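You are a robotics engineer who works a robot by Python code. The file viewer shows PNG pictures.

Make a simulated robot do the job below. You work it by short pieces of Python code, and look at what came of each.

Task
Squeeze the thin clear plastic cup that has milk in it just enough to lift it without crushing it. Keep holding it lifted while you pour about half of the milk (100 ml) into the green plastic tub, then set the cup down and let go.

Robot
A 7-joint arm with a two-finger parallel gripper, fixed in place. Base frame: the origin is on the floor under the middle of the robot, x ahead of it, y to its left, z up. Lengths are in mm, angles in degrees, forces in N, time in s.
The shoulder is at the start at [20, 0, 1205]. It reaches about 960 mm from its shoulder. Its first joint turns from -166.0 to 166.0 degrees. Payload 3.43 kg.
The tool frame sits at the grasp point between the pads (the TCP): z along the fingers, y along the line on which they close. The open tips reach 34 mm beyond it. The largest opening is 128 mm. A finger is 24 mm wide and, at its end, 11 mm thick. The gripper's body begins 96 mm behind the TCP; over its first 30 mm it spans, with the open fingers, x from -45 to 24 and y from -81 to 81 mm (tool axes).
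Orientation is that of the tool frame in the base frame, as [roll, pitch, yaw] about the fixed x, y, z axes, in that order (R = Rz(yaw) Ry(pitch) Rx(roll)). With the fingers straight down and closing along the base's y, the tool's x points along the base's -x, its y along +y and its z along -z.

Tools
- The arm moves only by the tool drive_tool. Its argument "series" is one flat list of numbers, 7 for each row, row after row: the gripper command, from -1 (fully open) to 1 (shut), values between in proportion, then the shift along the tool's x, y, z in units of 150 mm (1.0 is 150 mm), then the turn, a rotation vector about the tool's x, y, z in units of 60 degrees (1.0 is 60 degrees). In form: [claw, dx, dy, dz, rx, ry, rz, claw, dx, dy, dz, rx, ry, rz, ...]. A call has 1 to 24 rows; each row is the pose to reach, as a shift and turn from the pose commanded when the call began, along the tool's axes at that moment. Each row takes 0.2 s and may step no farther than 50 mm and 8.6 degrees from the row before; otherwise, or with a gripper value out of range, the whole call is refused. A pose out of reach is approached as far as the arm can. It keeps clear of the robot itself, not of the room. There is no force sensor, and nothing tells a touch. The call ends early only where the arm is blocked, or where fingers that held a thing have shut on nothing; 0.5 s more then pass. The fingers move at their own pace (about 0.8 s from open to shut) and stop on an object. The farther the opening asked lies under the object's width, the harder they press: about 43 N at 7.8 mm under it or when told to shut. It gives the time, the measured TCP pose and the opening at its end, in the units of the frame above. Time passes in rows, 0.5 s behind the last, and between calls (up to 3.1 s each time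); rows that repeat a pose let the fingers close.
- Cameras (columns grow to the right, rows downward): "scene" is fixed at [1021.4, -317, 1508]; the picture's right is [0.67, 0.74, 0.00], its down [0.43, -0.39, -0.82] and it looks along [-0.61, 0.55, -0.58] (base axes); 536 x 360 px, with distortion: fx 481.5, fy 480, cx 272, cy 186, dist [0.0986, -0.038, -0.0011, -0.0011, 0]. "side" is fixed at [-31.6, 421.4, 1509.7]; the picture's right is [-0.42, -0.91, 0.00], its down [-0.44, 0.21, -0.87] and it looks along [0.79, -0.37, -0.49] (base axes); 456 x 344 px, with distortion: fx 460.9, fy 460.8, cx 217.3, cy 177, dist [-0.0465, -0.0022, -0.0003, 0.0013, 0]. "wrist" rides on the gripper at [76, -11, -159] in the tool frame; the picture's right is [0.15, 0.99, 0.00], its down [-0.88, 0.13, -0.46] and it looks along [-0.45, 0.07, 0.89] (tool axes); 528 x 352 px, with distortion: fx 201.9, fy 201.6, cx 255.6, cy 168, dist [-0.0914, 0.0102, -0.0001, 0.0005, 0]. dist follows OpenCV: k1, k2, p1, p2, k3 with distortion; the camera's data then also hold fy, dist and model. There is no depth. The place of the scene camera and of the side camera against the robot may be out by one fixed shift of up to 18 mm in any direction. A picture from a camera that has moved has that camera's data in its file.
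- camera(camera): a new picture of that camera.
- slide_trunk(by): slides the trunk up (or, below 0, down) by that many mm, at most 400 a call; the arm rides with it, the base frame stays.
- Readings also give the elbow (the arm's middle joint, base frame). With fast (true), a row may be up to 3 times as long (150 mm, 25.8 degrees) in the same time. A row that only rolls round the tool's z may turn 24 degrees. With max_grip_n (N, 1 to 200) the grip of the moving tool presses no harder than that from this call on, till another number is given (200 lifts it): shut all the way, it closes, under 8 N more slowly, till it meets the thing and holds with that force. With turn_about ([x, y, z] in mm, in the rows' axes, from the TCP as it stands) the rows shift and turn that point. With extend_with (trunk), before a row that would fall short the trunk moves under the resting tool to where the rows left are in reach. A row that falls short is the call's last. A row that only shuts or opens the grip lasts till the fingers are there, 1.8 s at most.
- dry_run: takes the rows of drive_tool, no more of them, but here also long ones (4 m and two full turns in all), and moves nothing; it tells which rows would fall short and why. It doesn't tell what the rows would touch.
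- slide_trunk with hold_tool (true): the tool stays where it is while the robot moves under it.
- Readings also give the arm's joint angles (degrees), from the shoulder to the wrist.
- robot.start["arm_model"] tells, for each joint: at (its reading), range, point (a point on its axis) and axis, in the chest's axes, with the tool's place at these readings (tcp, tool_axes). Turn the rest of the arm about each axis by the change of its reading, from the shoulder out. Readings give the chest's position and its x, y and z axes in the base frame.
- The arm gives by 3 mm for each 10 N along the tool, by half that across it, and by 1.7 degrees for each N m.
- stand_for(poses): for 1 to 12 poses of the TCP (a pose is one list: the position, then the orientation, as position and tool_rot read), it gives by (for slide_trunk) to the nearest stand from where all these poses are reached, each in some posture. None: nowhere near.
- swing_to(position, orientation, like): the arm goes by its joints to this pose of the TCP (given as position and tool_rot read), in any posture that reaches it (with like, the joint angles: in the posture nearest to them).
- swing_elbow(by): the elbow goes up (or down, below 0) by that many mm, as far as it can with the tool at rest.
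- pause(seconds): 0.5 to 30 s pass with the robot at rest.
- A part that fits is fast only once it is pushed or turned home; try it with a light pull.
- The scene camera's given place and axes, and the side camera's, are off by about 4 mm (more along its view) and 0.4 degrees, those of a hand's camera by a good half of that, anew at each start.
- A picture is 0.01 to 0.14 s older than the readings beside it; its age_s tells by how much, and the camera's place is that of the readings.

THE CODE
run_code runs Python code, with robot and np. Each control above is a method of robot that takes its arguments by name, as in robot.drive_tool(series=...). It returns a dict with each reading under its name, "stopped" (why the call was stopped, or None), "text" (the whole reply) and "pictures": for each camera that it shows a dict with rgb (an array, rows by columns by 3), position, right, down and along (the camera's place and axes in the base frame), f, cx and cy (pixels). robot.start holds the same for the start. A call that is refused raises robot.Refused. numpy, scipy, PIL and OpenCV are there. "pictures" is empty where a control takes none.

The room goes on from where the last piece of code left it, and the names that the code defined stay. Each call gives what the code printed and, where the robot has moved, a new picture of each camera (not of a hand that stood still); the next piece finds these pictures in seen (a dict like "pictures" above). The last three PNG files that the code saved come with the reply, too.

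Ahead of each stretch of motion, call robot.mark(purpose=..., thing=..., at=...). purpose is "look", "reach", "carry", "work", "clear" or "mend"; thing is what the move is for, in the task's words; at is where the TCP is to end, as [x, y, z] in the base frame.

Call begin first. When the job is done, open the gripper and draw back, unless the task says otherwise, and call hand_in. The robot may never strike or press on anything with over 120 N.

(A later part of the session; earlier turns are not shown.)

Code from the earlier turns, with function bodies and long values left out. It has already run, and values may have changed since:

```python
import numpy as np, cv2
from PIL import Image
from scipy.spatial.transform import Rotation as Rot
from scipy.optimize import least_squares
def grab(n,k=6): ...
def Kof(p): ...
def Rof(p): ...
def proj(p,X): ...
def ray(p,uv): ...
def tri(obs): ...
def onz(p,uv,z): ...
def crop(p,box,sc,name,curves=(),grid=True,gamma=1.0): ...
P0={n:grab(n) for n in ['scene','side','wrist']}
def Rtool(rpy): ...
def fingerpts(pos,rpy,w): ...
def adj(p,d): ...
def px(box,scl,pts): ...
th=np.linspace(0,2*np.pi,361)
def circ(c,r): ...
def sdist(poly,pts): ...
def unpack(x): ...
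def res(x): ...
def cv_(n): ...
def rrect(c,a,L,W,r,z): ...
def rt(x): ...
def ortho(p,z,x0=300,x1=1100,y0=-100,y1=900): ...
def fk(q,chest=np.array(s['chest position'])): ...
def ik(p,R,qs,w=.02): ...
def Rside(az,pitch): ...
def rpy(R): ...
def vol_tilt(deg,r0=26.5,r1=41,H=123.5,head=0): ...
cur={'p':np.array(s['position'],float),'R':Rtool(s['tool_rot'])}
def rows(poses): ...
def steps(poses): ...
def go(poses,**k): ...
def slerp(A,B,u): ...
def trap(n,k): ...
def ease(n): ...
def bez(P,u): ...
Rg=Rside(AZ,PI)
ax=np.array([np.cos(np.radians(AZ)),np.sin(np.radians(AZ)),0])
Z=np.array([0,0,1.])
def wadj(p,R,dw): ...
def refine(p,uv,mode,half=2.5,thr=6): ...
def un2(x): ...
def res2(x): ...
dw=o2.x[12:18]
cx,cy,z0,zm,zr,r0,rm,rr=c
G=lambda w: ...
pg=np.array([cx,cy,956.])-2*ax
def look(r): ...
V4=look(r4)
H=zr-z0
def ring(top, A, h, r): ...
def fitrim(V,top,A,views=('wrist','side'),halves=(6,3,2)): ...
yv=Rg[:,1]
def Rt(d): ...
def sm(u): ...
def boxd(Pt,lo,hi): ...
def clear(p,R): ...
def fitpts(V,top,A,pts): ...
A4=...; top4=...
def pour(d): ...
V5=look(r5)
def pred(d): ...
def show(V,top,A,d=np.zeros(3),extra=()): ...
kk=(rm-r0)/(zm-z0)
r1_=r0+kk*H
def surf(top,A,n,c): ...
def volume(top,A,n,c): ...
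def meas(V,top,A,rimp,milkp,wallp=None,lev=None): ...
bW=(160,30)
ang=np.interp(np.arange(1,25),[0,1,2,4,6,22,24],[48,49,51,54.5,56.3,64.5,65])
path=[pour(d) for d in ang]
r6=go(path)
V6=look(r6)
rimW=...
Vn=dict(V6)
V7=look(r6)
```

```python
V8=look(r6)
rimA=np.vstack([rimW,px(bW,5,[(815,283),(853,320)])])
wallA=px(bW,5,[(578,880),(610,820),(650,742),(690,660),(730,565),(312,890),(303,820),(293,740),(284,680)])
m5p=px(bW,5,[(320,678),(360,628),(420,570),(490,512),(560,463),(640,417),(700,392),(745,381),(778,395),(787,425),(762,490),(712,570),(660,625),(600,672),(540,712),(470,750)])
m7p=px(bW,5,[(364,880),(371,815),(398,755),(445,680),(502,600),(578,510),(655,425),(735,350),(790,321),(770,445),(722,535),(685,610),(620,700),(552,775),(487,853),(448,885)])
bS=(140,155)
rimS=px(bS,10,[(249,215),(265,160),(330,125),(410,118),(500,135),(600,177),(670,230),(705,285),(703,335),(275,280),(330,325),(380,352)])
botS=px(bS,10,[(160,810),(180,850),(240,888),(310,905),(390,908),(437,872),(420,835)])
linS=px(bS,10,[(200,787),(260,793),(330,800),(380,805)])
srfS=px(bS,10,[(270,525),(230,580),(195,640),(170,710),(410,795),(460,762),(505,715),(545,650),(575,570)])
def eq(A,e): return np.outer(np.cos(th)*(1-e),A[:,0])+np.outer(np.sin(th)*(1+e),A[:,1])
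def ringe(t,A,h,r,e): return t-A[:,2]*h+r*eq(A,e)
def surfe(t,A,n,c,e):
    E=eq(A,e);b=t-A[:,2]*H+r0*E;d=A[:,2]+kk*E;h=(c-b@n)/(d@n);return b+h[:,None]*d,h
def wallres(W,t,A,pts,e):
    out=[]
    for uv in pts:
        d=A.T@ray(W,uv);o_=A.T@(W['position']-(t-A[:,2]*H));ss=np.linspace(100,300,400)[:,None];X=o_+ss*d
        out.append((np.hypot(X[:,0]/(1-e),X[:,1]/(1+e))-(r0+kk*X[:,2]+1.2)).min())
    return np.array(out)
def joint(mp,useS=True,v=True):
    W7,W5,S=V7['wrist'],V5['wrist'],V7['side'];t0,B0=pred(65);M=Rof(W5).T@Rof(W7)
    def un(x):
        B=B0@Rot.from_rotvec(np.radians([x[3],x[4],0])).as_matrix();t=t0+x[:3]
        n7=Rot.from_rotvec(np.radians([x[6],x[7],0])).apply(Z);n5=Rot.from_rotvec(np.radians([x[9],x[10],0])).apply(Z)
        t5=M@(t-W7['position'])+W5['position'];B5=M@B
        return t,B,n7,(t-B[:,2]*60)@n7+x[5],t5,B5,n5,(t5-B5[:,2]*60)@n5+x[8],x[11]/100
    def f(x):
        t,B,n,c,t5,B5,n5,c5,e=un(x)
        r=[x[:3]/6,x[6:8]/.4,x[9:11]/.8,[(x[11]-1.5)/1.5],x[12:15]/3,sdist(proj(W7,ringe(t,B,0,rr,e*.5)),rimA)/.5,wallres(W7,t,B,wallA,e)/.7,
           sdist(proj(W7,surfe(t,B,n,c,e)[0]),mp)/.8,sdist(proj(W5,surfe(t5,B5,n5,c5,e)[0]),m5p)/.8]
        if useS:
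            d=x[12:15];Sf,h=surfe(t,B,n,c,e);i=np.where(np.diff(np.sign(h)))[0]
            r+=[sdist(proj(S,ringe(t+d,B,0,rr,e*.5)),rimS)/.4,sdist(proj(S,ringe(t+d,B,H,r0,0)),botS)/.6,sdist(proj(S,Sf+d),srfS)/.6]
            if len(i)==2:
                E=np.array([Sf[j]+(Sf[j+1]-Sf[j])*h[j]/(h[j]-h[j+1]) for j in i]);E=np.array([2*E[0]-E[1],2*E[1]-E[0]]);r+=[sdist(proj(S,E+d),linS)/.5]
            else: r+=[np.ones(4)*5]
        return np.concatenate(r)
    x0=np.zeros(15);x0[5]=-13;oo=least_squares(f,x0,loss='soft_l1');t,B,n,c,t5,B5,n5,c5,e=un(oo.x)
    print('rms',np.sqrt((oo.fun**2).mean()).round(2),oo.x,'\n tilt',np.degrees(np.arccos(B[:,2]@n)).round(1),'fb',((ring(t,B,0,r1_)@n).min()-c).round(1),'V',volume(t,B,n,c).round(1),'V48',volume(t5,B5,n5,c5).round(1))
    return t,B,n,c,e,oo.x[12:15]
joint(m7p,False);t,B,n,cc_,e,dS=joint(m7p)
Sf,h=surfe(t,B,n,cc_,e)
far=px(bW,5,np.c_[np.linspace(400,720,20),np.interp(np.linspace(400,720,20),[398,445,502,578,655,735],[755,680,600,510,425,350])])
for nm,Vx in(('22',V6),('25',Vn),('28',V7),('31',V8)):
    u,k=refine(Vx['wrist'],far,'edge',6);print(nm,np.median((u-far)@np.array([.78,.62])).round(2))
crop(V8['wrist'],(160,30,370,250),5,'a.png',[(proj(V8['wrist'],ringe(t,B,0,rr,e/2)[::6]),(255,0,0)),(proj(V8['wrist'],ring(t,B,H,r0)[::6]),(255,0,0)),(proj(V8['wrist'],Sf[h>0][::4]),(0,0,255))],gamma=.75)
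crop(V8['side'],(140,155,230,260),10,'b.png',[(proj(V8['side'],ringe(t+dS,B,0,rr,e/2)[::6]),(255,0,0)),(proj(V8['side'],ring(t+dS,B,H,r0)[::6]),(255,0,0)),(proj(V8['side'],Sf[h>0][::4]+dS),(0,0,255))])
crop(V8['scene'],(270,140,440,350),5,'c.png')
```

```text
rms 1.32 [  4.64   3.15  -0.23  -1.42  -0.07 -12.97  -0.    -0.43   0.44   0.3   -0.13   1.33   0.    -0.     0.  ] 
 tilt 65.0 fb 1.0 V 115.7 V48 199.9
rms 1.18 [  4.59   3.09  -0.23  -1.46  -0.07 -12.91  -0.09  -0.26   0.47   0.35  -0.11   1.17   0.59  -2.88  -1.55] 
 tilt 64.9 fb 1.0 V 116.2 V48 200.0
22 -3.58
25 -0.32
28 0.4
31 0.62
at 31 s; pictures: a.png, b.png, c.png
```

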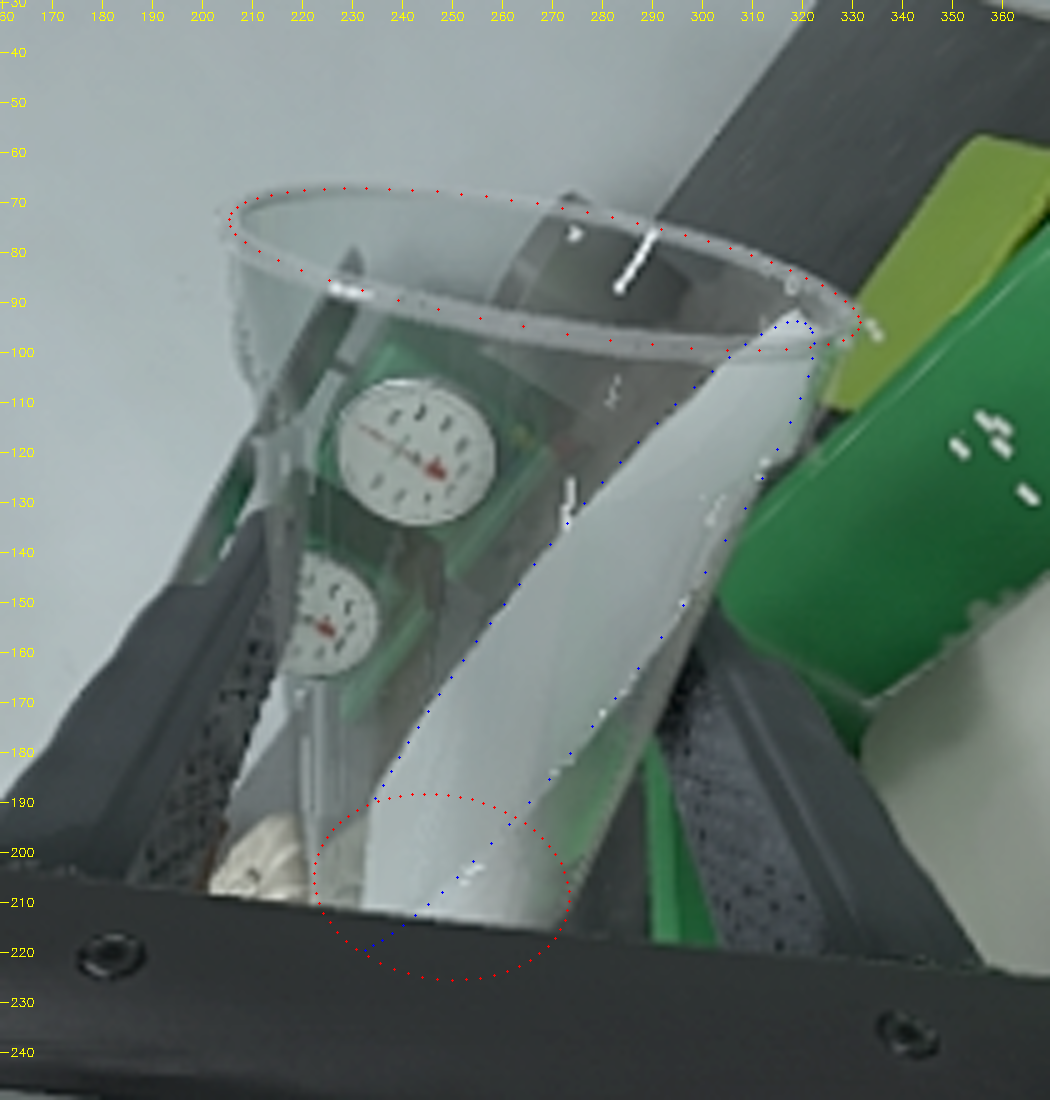

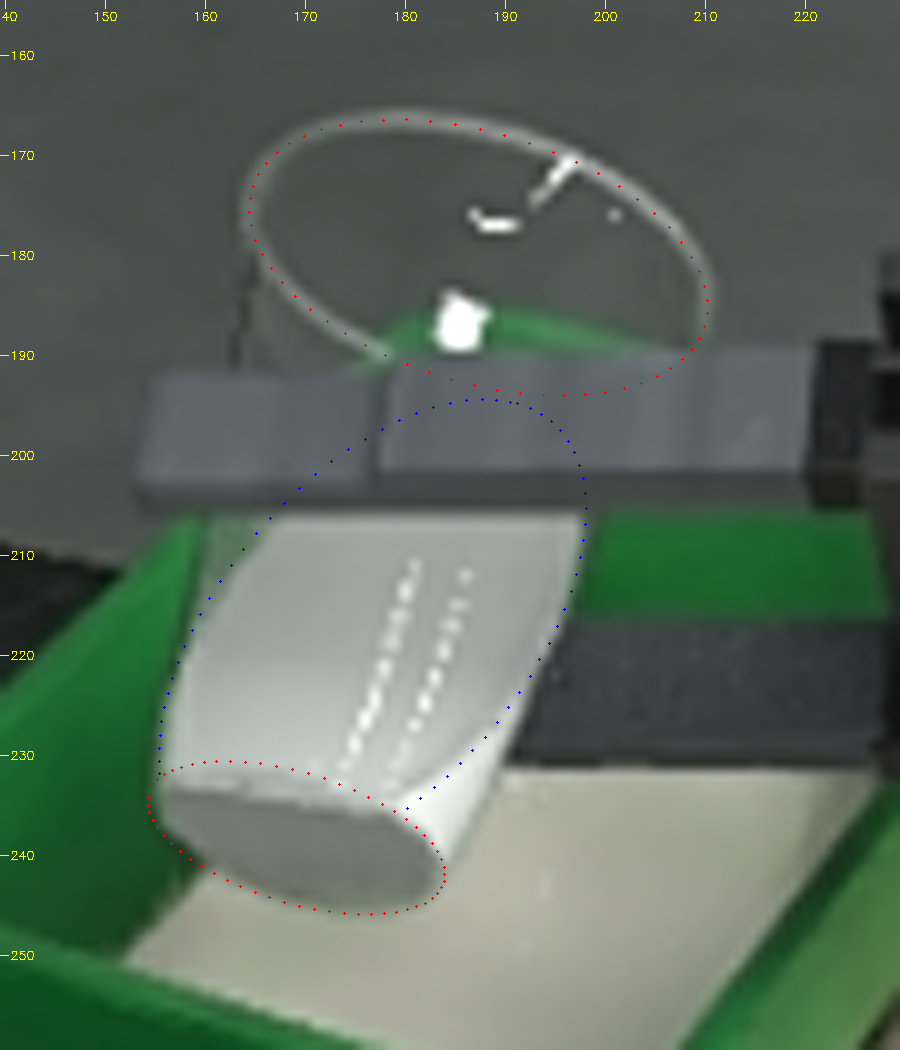

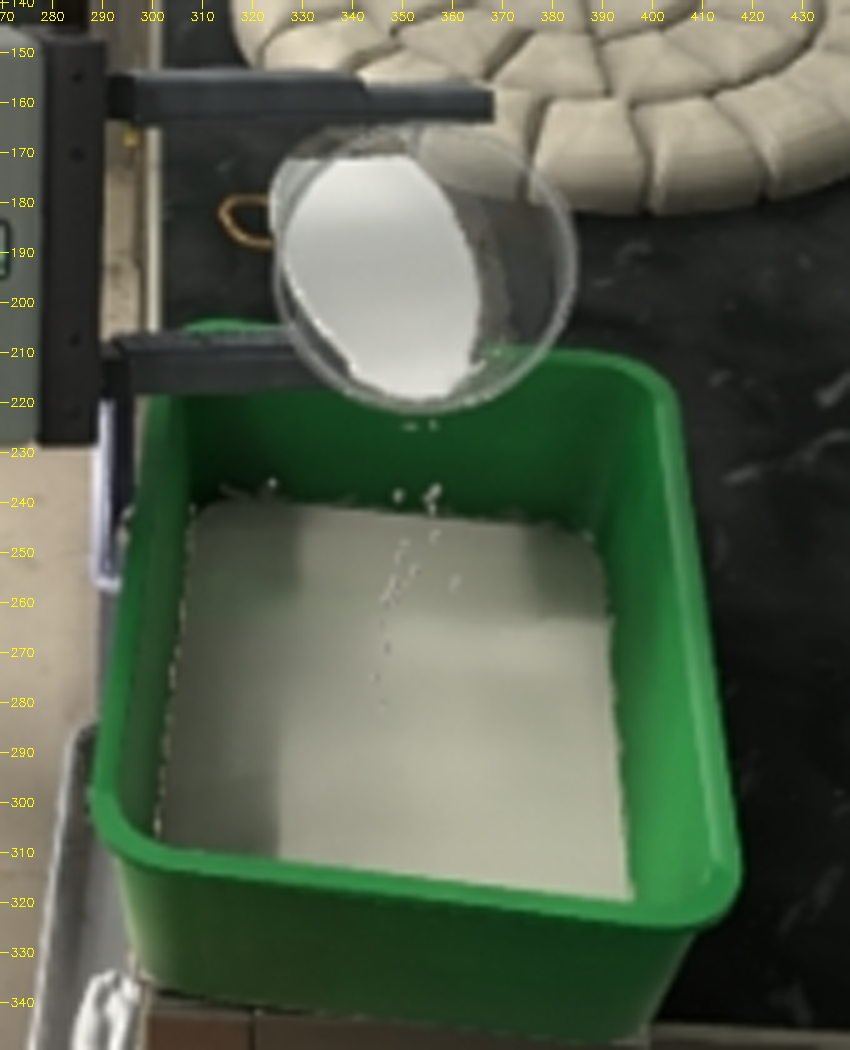

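```python
ang=np.interp(np.arange(1,15),[0,1,4,14],[65,65.3,66.6,67.1])
path=[pour(d) for d in ang]
pa=path[-1][1];pu=pa-15*yv+10*Z
back=[(1,pa+(pu-pa)*u+4*np.sin(np.pi*u)*Z,Rt(67.1*(1-u))@Rg) for u in ease(16)]
cl=np.array([clear(p,R) for g,p,R in path+back]);print(cl.min(0));assert cl[:,:3].min()>15
robot.mark(purpose="work",thing="pour half of the milk into the green plastic tub",at=[float(v) for v in pu.round(1)])
r9=go(path)
r10=go(back)
V10=look(r10)
show(V10,pu+top4-pg-25*Z,A4)
```

```text
[ 27  21  29 997]
t: 33.7
position: [626.4, 181.4, 1052.5]
tool_rot: [-95.4, -22.6, -30.7]
grip_width: 69.1
joint angles: [37.2, 65.9, 43.1, 104.8, 96.5, 44.3, 76.2]
elbow: [305.3, -185.8, 1328.1]
joints allow a turn about the tool's z of: [90.0, -250.0]
trunk travel left (down, up): [-269.0, 56.0]
chest position: [0.8, 0.3, 1204.9]
chest axes: [[1.0, 0.0, -0.0001], [0.0, 1.0, 0.0], [0.0001, 0.0, 1.0]] None
err [0.5  0.34 0.3 ] [-0.42 -0.02  0.16]
t: 37.3
position: [616.2, 191.6, 1063.3]
tool_rot: [179.9, -78.1, 46.0]
grip_width: 68.6
joint angles: [26.5, 51.6, 33.9, 116.4, 127.7, 47.3, -3.3]
elbow: [298.8, -114.9, 1405.2]
joints allow a turn about the tool's z of: [240.0, -230.0]
trunk travel left (down, up): [-269.0, 56.0]
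chest position: [0.7, 0.4, 1204.9]
chest axes: [[1.0, 0.0, 0.0], [0.0, 1.0, -0.0002], [0.0, 0.0002, 1.0]] None
err [1.09 0.12 1.1 ] [ 0.06 -0.08 -0.1 ]
at 37 s; pictures: scene, wrist, side, a.png, b.png, c.png
```

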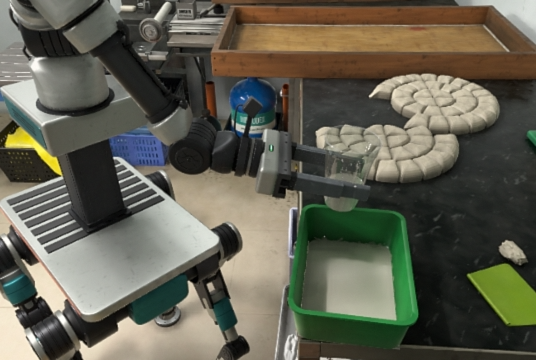

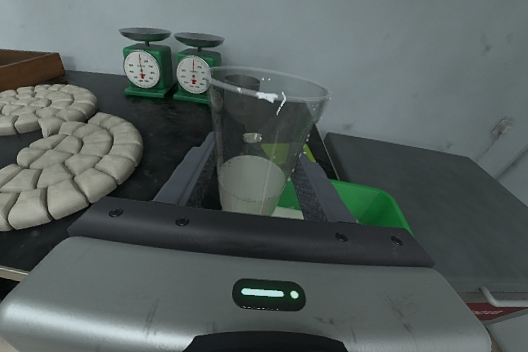

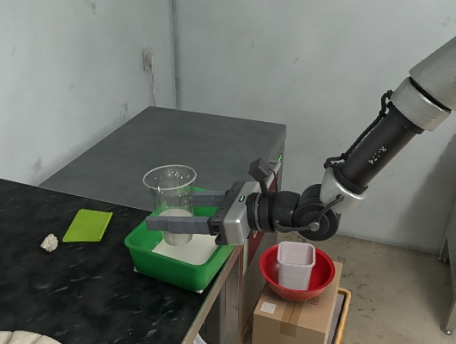

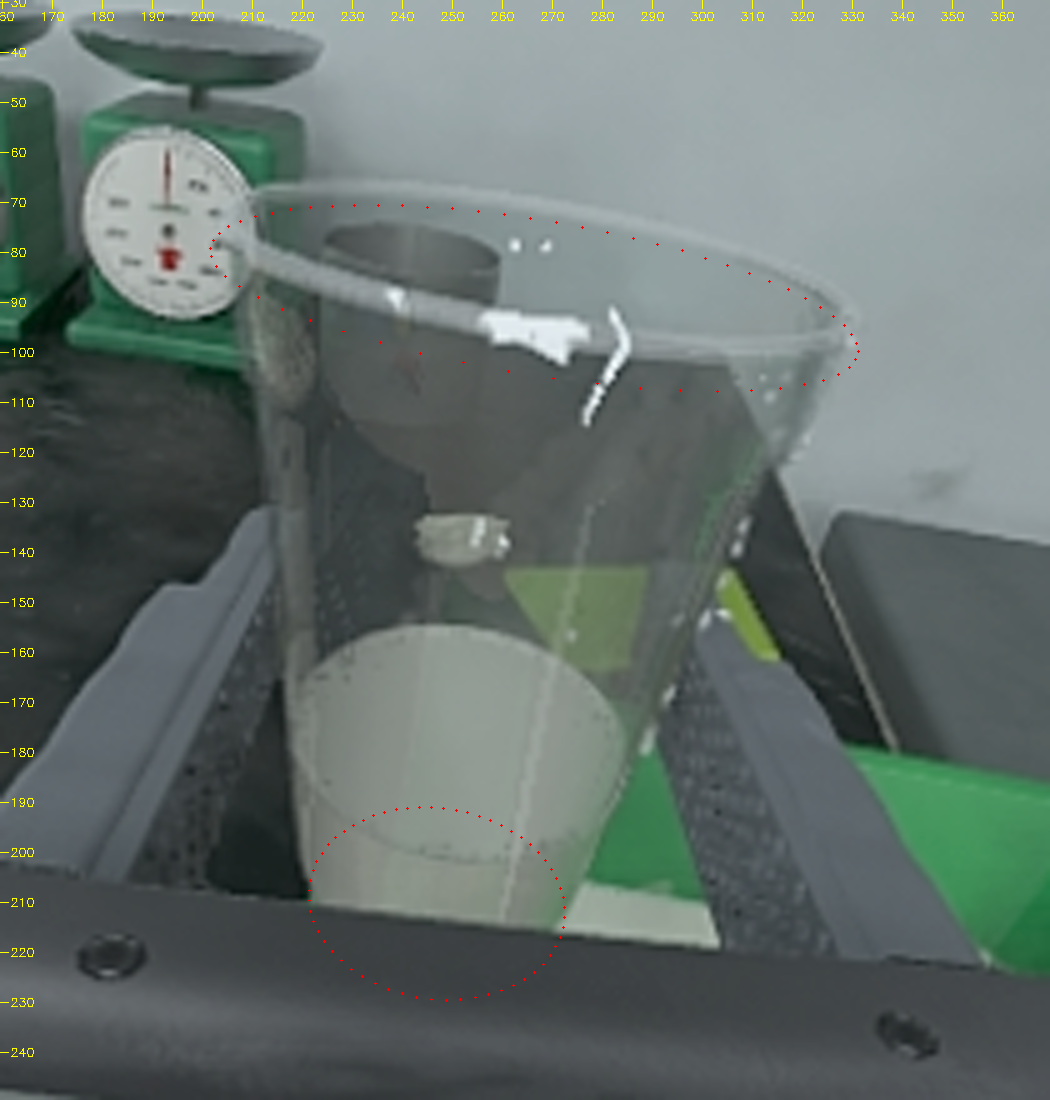

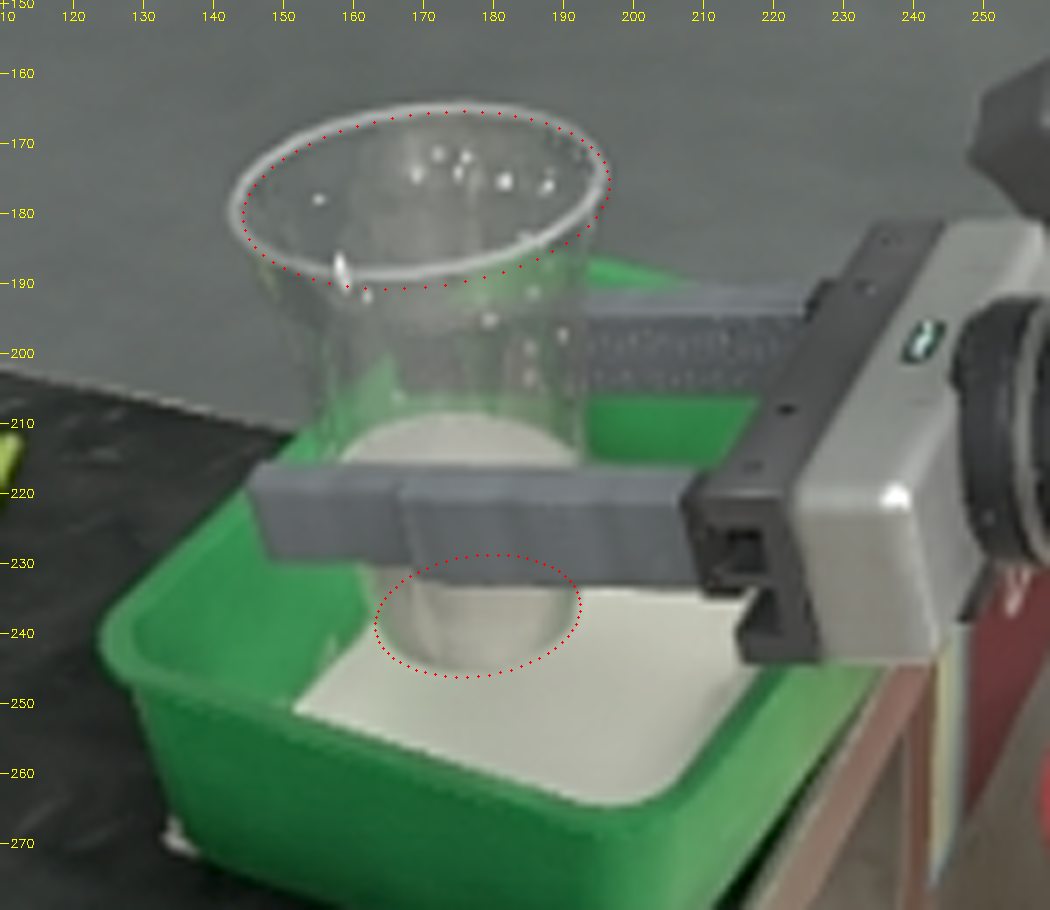

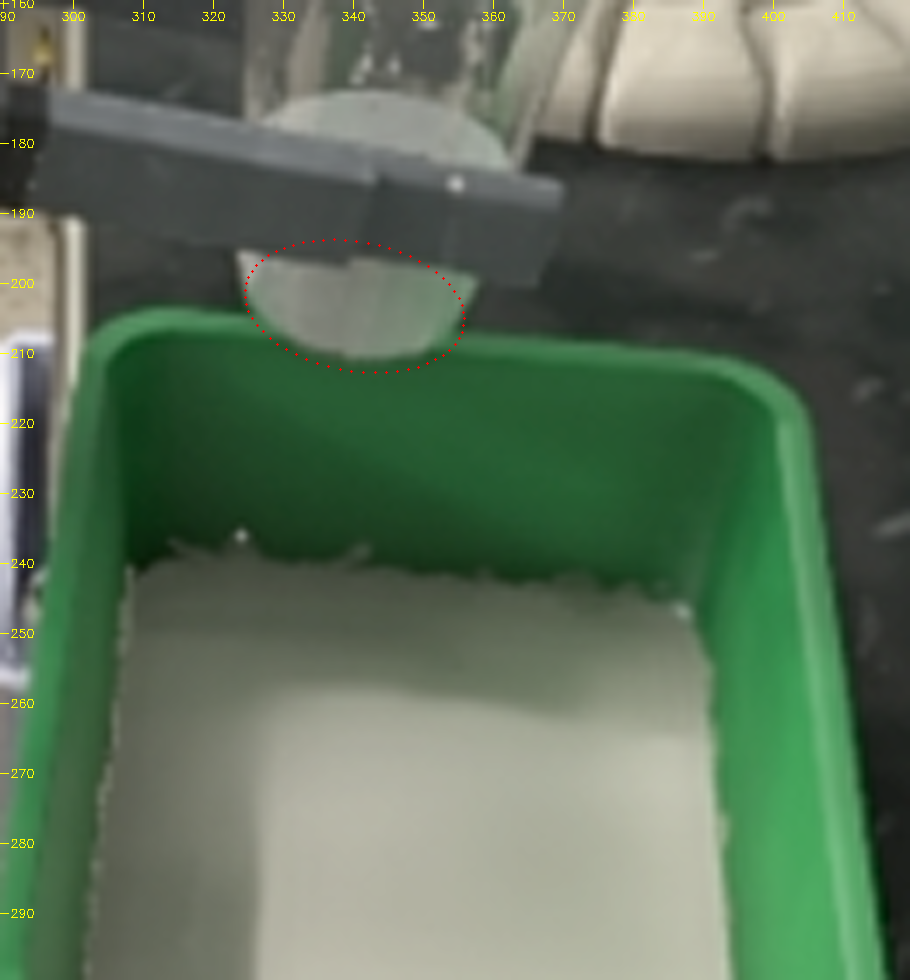

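```python
V11=look(r10)
m10=meas(V10,pu+top4-pg-25*Z,A4,px(bW,5,[(262,195),(330,187),(430,189),(560,205),(650,222),(740,248),(815,283),(850,320),(820,345),(740,351),(650,343),(450,311),(330,281),(262,252)]),
 px(bW,5,[(303,680),(335,650),(390,629),(450,624),(510,636),(565,665),(605,705),(622,755),(605,810),(555,848),(490,860),(420,852),(360,826),(320,790)]),lev=-25)
m4=meas(V4,top4,A4,px(bW,5,[(222,225),(245,197),(260,260),(330,288),(420,312),(530,332),(640,347),(740,355),(820,347),(857,323),(820,283),(740,245),(650,218),(560,203)]),
 px(bW,5,[(275,590),(295,545),(350,510),(440,495),(530,507),(610,543),(665,590),(686,645),(660,700),(590,730),(510,735),(420,718),(340,680),(295,640)]),lev=5)
crop(V11['side'],(110,170,270,310),7,'b.png',gamma=.75)
crop(V8['side'],(110,170,270,310),7,'a.png',gamma=.75)
crop(V11['scene'],(270,130,440,360),5,'c.png',gamma=.75)
```

```text
rms 0.4291106751664793 [  3.04   3.28   2.53  -0.94   0.37 -25.26   1.03  -0.29] tilt 4.4123653890125105 tilt to surface 5.378127383295873 freeboard 81.13086517458987 VOL 102.83917424095374
rms 0.34886696145573837 [ 0.34  0.41  2.11 -0.17 -0.1   3.02  0.47  0.16] tilt 3.6769883393228824 tilt to surface 3.9837638874349417 freeboard 53.9701027524693 VOL 199.59461304080526
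at 38 s; pictures: b.png, a.png, c.png
```

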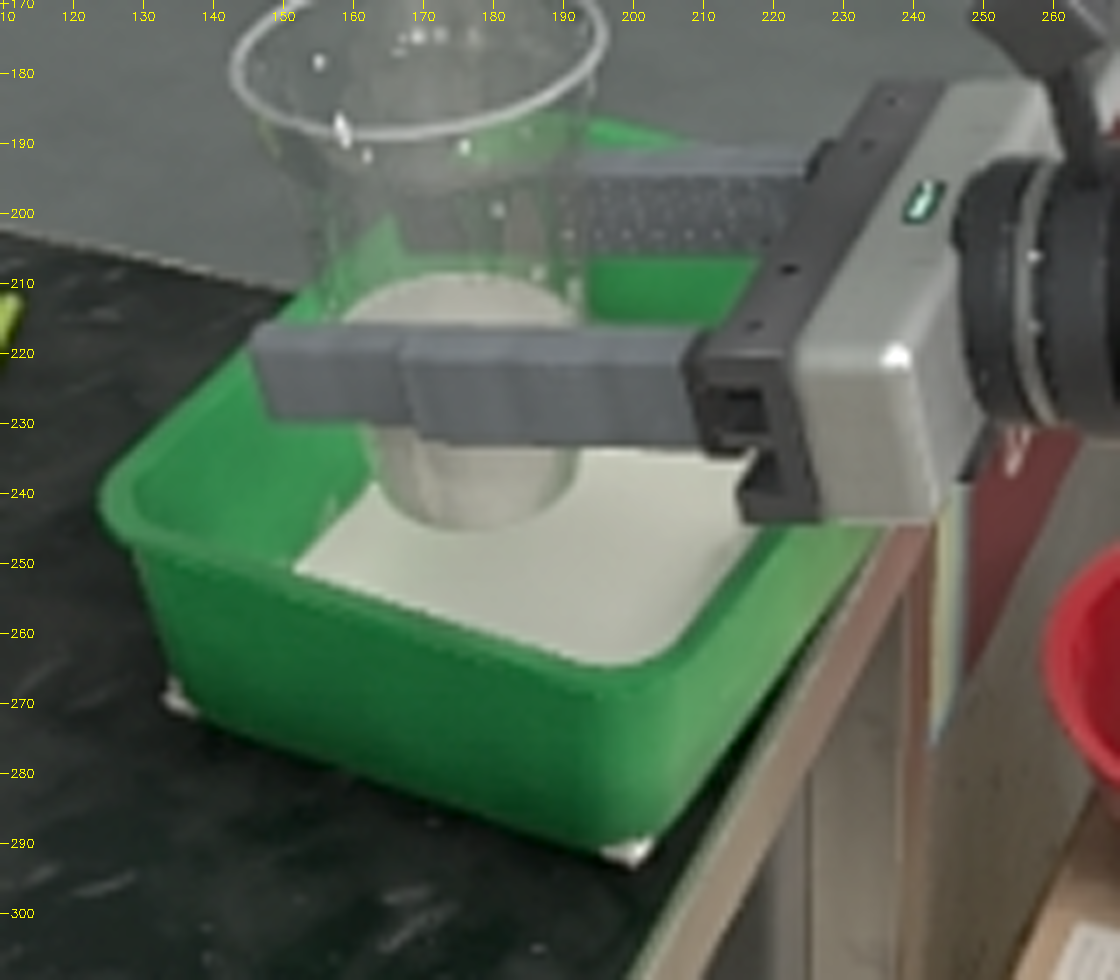

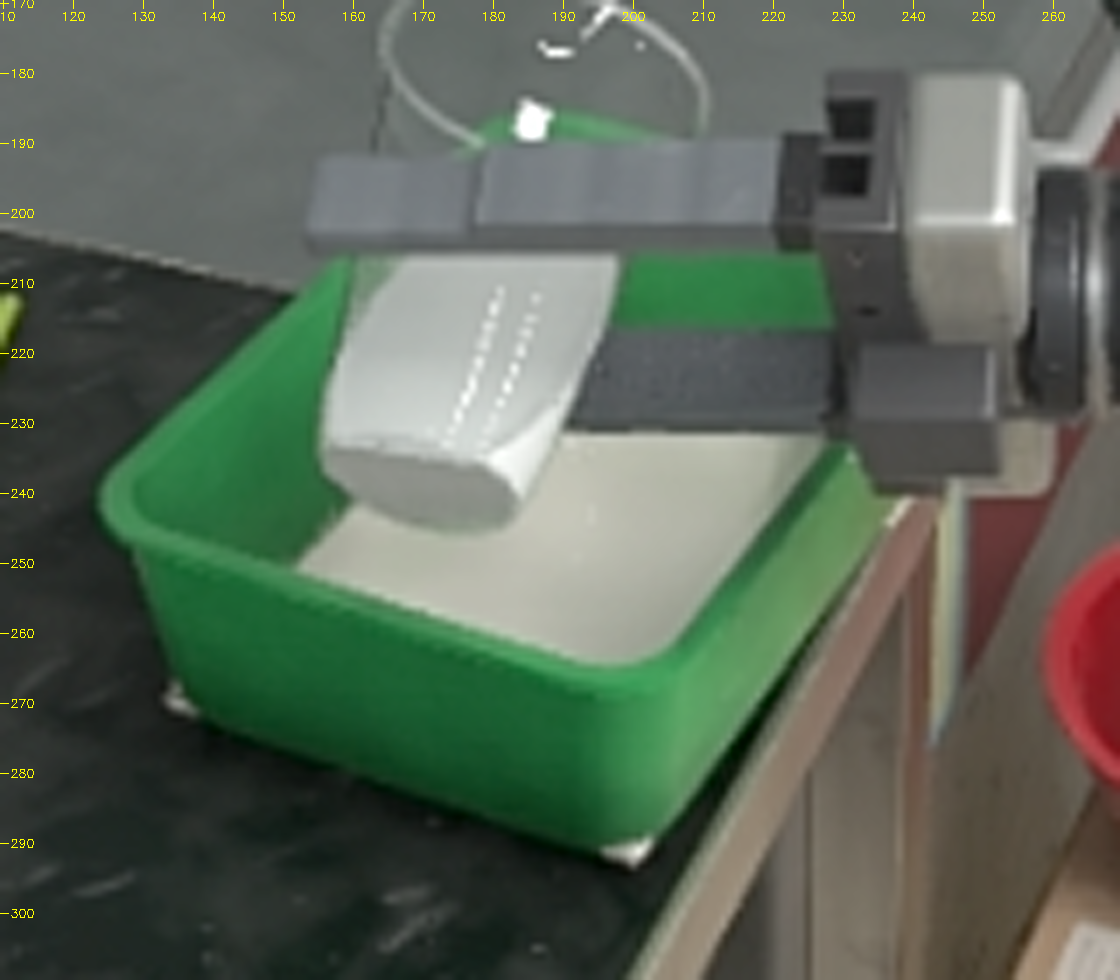

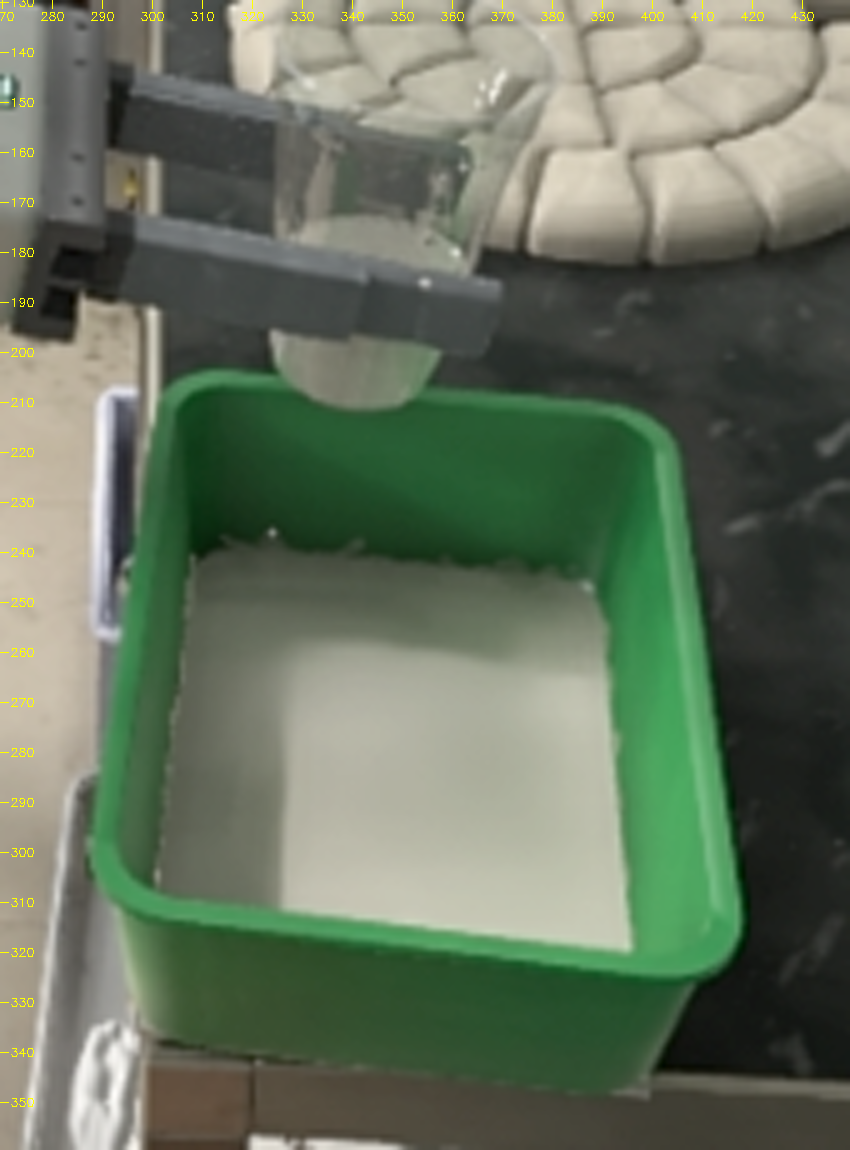

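```python
pd_=pg-0.5*Z;p_t=pg+4*ax+6*Z
path=[(1,bez([cur['p'],cur['p']-110*yv+10*Z,p_t+120*Z,p_t],u),Rg) for u in trap(21,6)]
path+=[(1,pg+4*ax+3*Z,Rg),(1,pg+2*ax+1*Z,Rg),(1,pd_,Rg)]
print(steps(path)[0])
cl=np.array([clear(p,R) for g,p,R in path]);print(cl.min(0));assert cl[:,:3].min()>15
robot.mark(purpose="carry",thing="cup, back to its place on the table",at=[float(v) for v in pd_.round(1)])
r12=go(path)
V12=look(r12)
def show0(V):
    for n,b,scl,f in(('wrist',(160,30,370,250),5,'a.png'),('side',(10,215,150,344),7,'b.png'),('scene',(350,115,460,220),9,'c.png')):
        crop(V[n],b,scl,f,[(proj(V[n],circ((cx,cy,z),r)[::6]),(255,0,0)) for z,r in((z0,r0),(zr,rr))],gamma=.7)
show0(V12)
```

```text
[ 3.3  6.4  9.4 12.  14.5 16.9 18.  17.7 17.6 17.4 17.1 16.8 16.6 16.5 16.7 16.1 14.3 12.2  9.8  6.9  3.5  3.   2.8  2.5]
[ 60  27  29 895]
t: 43.6
position: [610.2, 394.3, 955.5]
tool_rot: [180.0, -78.1, 45.9]
grip_width: 68.6
joint angles: [-1.0, 70.7, 32.8, 99.9, 153.4, 51.7, -22.4]
elbow: [364.5, 29.8, 1295.1]
joints allow a turn about the tool's z of: [260.0, -190.0]
trunk travel left (down, up): [-269.0, 56.0]
chest position: [0.5, 0.2, 1204.5]
chest axes: [[1.0, 0.0, 0.0002], [0.0, 1.0, 0.0001], [-0.0002, -0.0001, 1.0]] None
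err [-0.24  0.99  0.  ] [ 0.07 -0.07 -0.1 ]
at 44 s; pictures: scene, wrist, side, a.png, b.png, c.png
```

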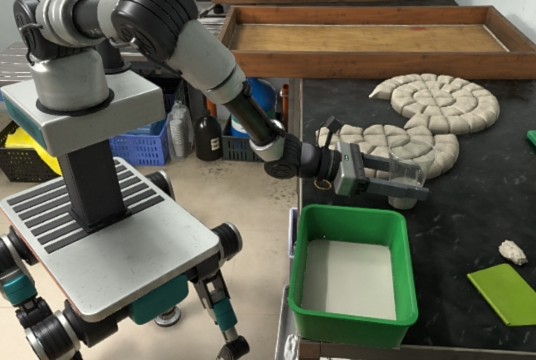

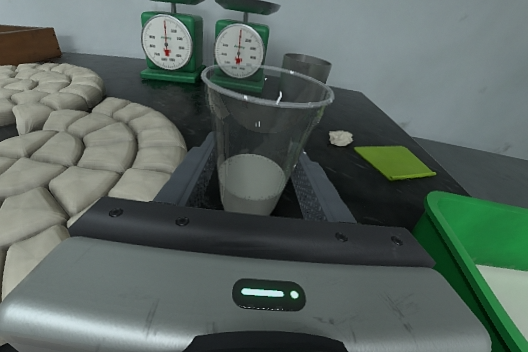

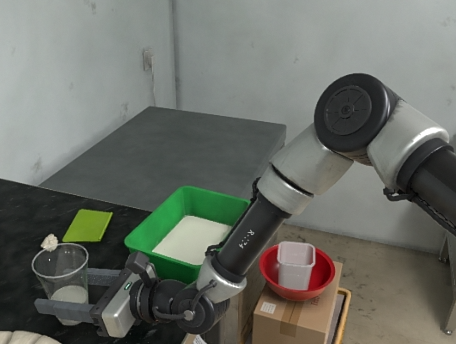

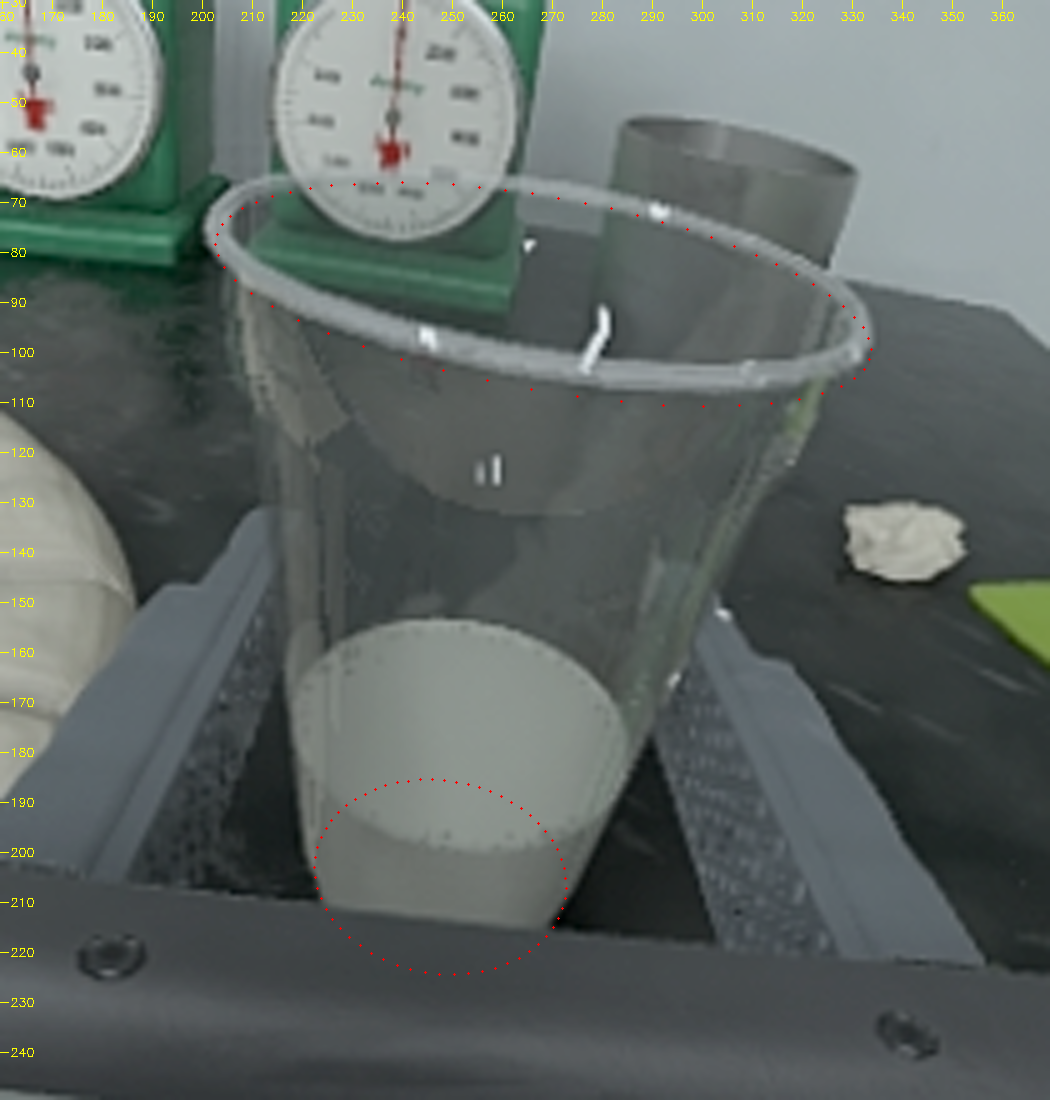

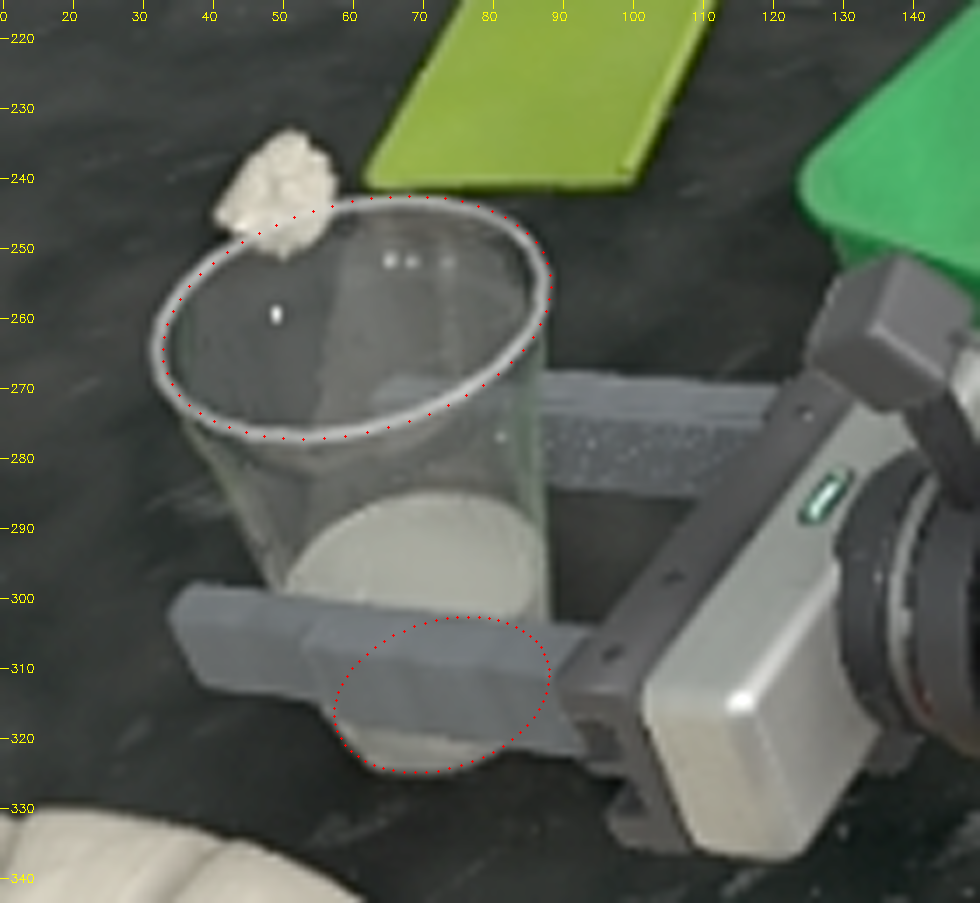

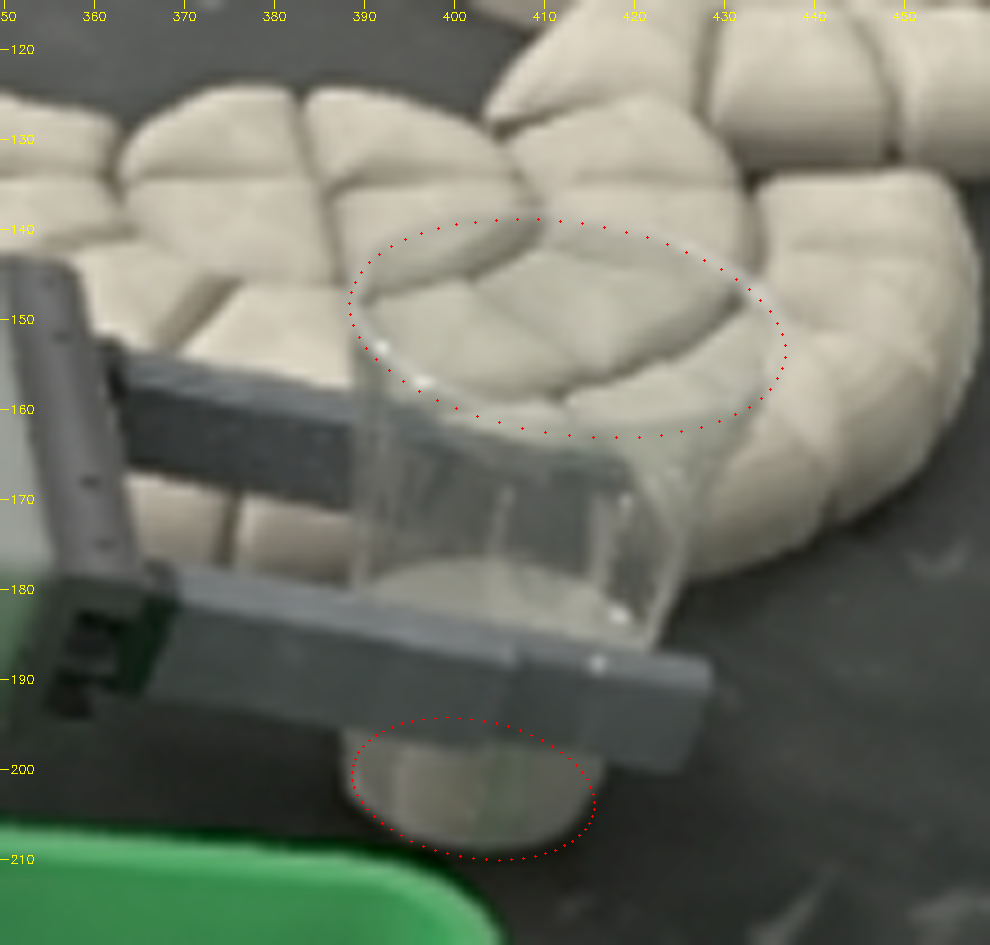

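```python
pend=pg-150*ax+95*Z
robot.mark(purpose="clear",thing="thin clear plastic cup",at=[float(v) for v in pend.round(1)])
r13=go([(-1,pd_,Rg)])
assert r13['grip_width']>95
path=[(-1,bez([cur['p'],pg-85*ax+25*Z,pend],u),Rg) for u in ease(10)]
r14=go(path)
V14=look(r14)
crop(V14['wrist'],(190,80,320,220),8,'a.png',gamma=.75)
hs=[37.5]
def lv(v):
    hh=np.linspace(0,70,701);r=r0+kk*hh;return np.interp(v,np.pi*hh/3*(r0**2+r0*r+r*r)/1000,hh)
hh=lv(203/2)
crop(V14['side'],(15,230,110,335),10,'b.png',[(proj(V14['side'],circ((cx,cy,z),r)[::6]),(255,0,0)) for z,r in((z0+hh,r0+kk*hh),(zr,rr))])
a=np.hstack([P0['scene']['rgb'][60:,260:],V14['scene']['rgb'][60:,260:]]);Image.fromarray(cv2.resize(a,None,fx=3,fy=3,interpolation=cv2.INTER_CUBIC)).save('c.png')
```

```text
t: 44.4
position: [609.9, 394.7, 954.6]
tool_rot: [-179.8, -78.0, 45.8]
grip_width: 127.9
joint angles: [-1.0, 70.7, 32.8, 100.0, 153.5, 51.7, -22.4]
elbow: [364.5, 29.8, 1295.1]
joints allow a turn about the tool's z of: [260.0, -190.0]
trunk travel left (down, up): [-269.0, 56.0]
chest position: [0.7, 0.3, 1204.4]
chest axes: [[1.0, 0.0, 0.0], [0.0, 1.0, 0.0], [0.0, 0.0, 1.0]] None
err [-0.54  1.39 -0.9 ] [ 0.03  0.03 -0.  ]
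t: 47.0
position: [508.4, 287.6, 1049.7]
tool_rot: [-179.8, -78.0, 45.8]
grip_width: 127.9
joint angles: [14.0, 49.8, 35.2, 132.7, 151.5, 61.2, -21.7]
elbow: [311.5, -47.9, 1413.9]
joints allow a turn about the tool's z of: [240.0, -210.0]
trunk travel left (down, up): [-269.0, 56.0]
chest position: [0.7, 0.3, 1205.1]
chest axes: [[1.0, 0.0, 0.0], [0.0, 1.0, 0.0], [0.0, 0.0, 1.0]] None
err [ 2.15  2.19 -1.3 ] [ 0.03  0.03 -0.  ]
at 47 s; pictures: scene, wrist, side, a.png, b.png, c.png
```

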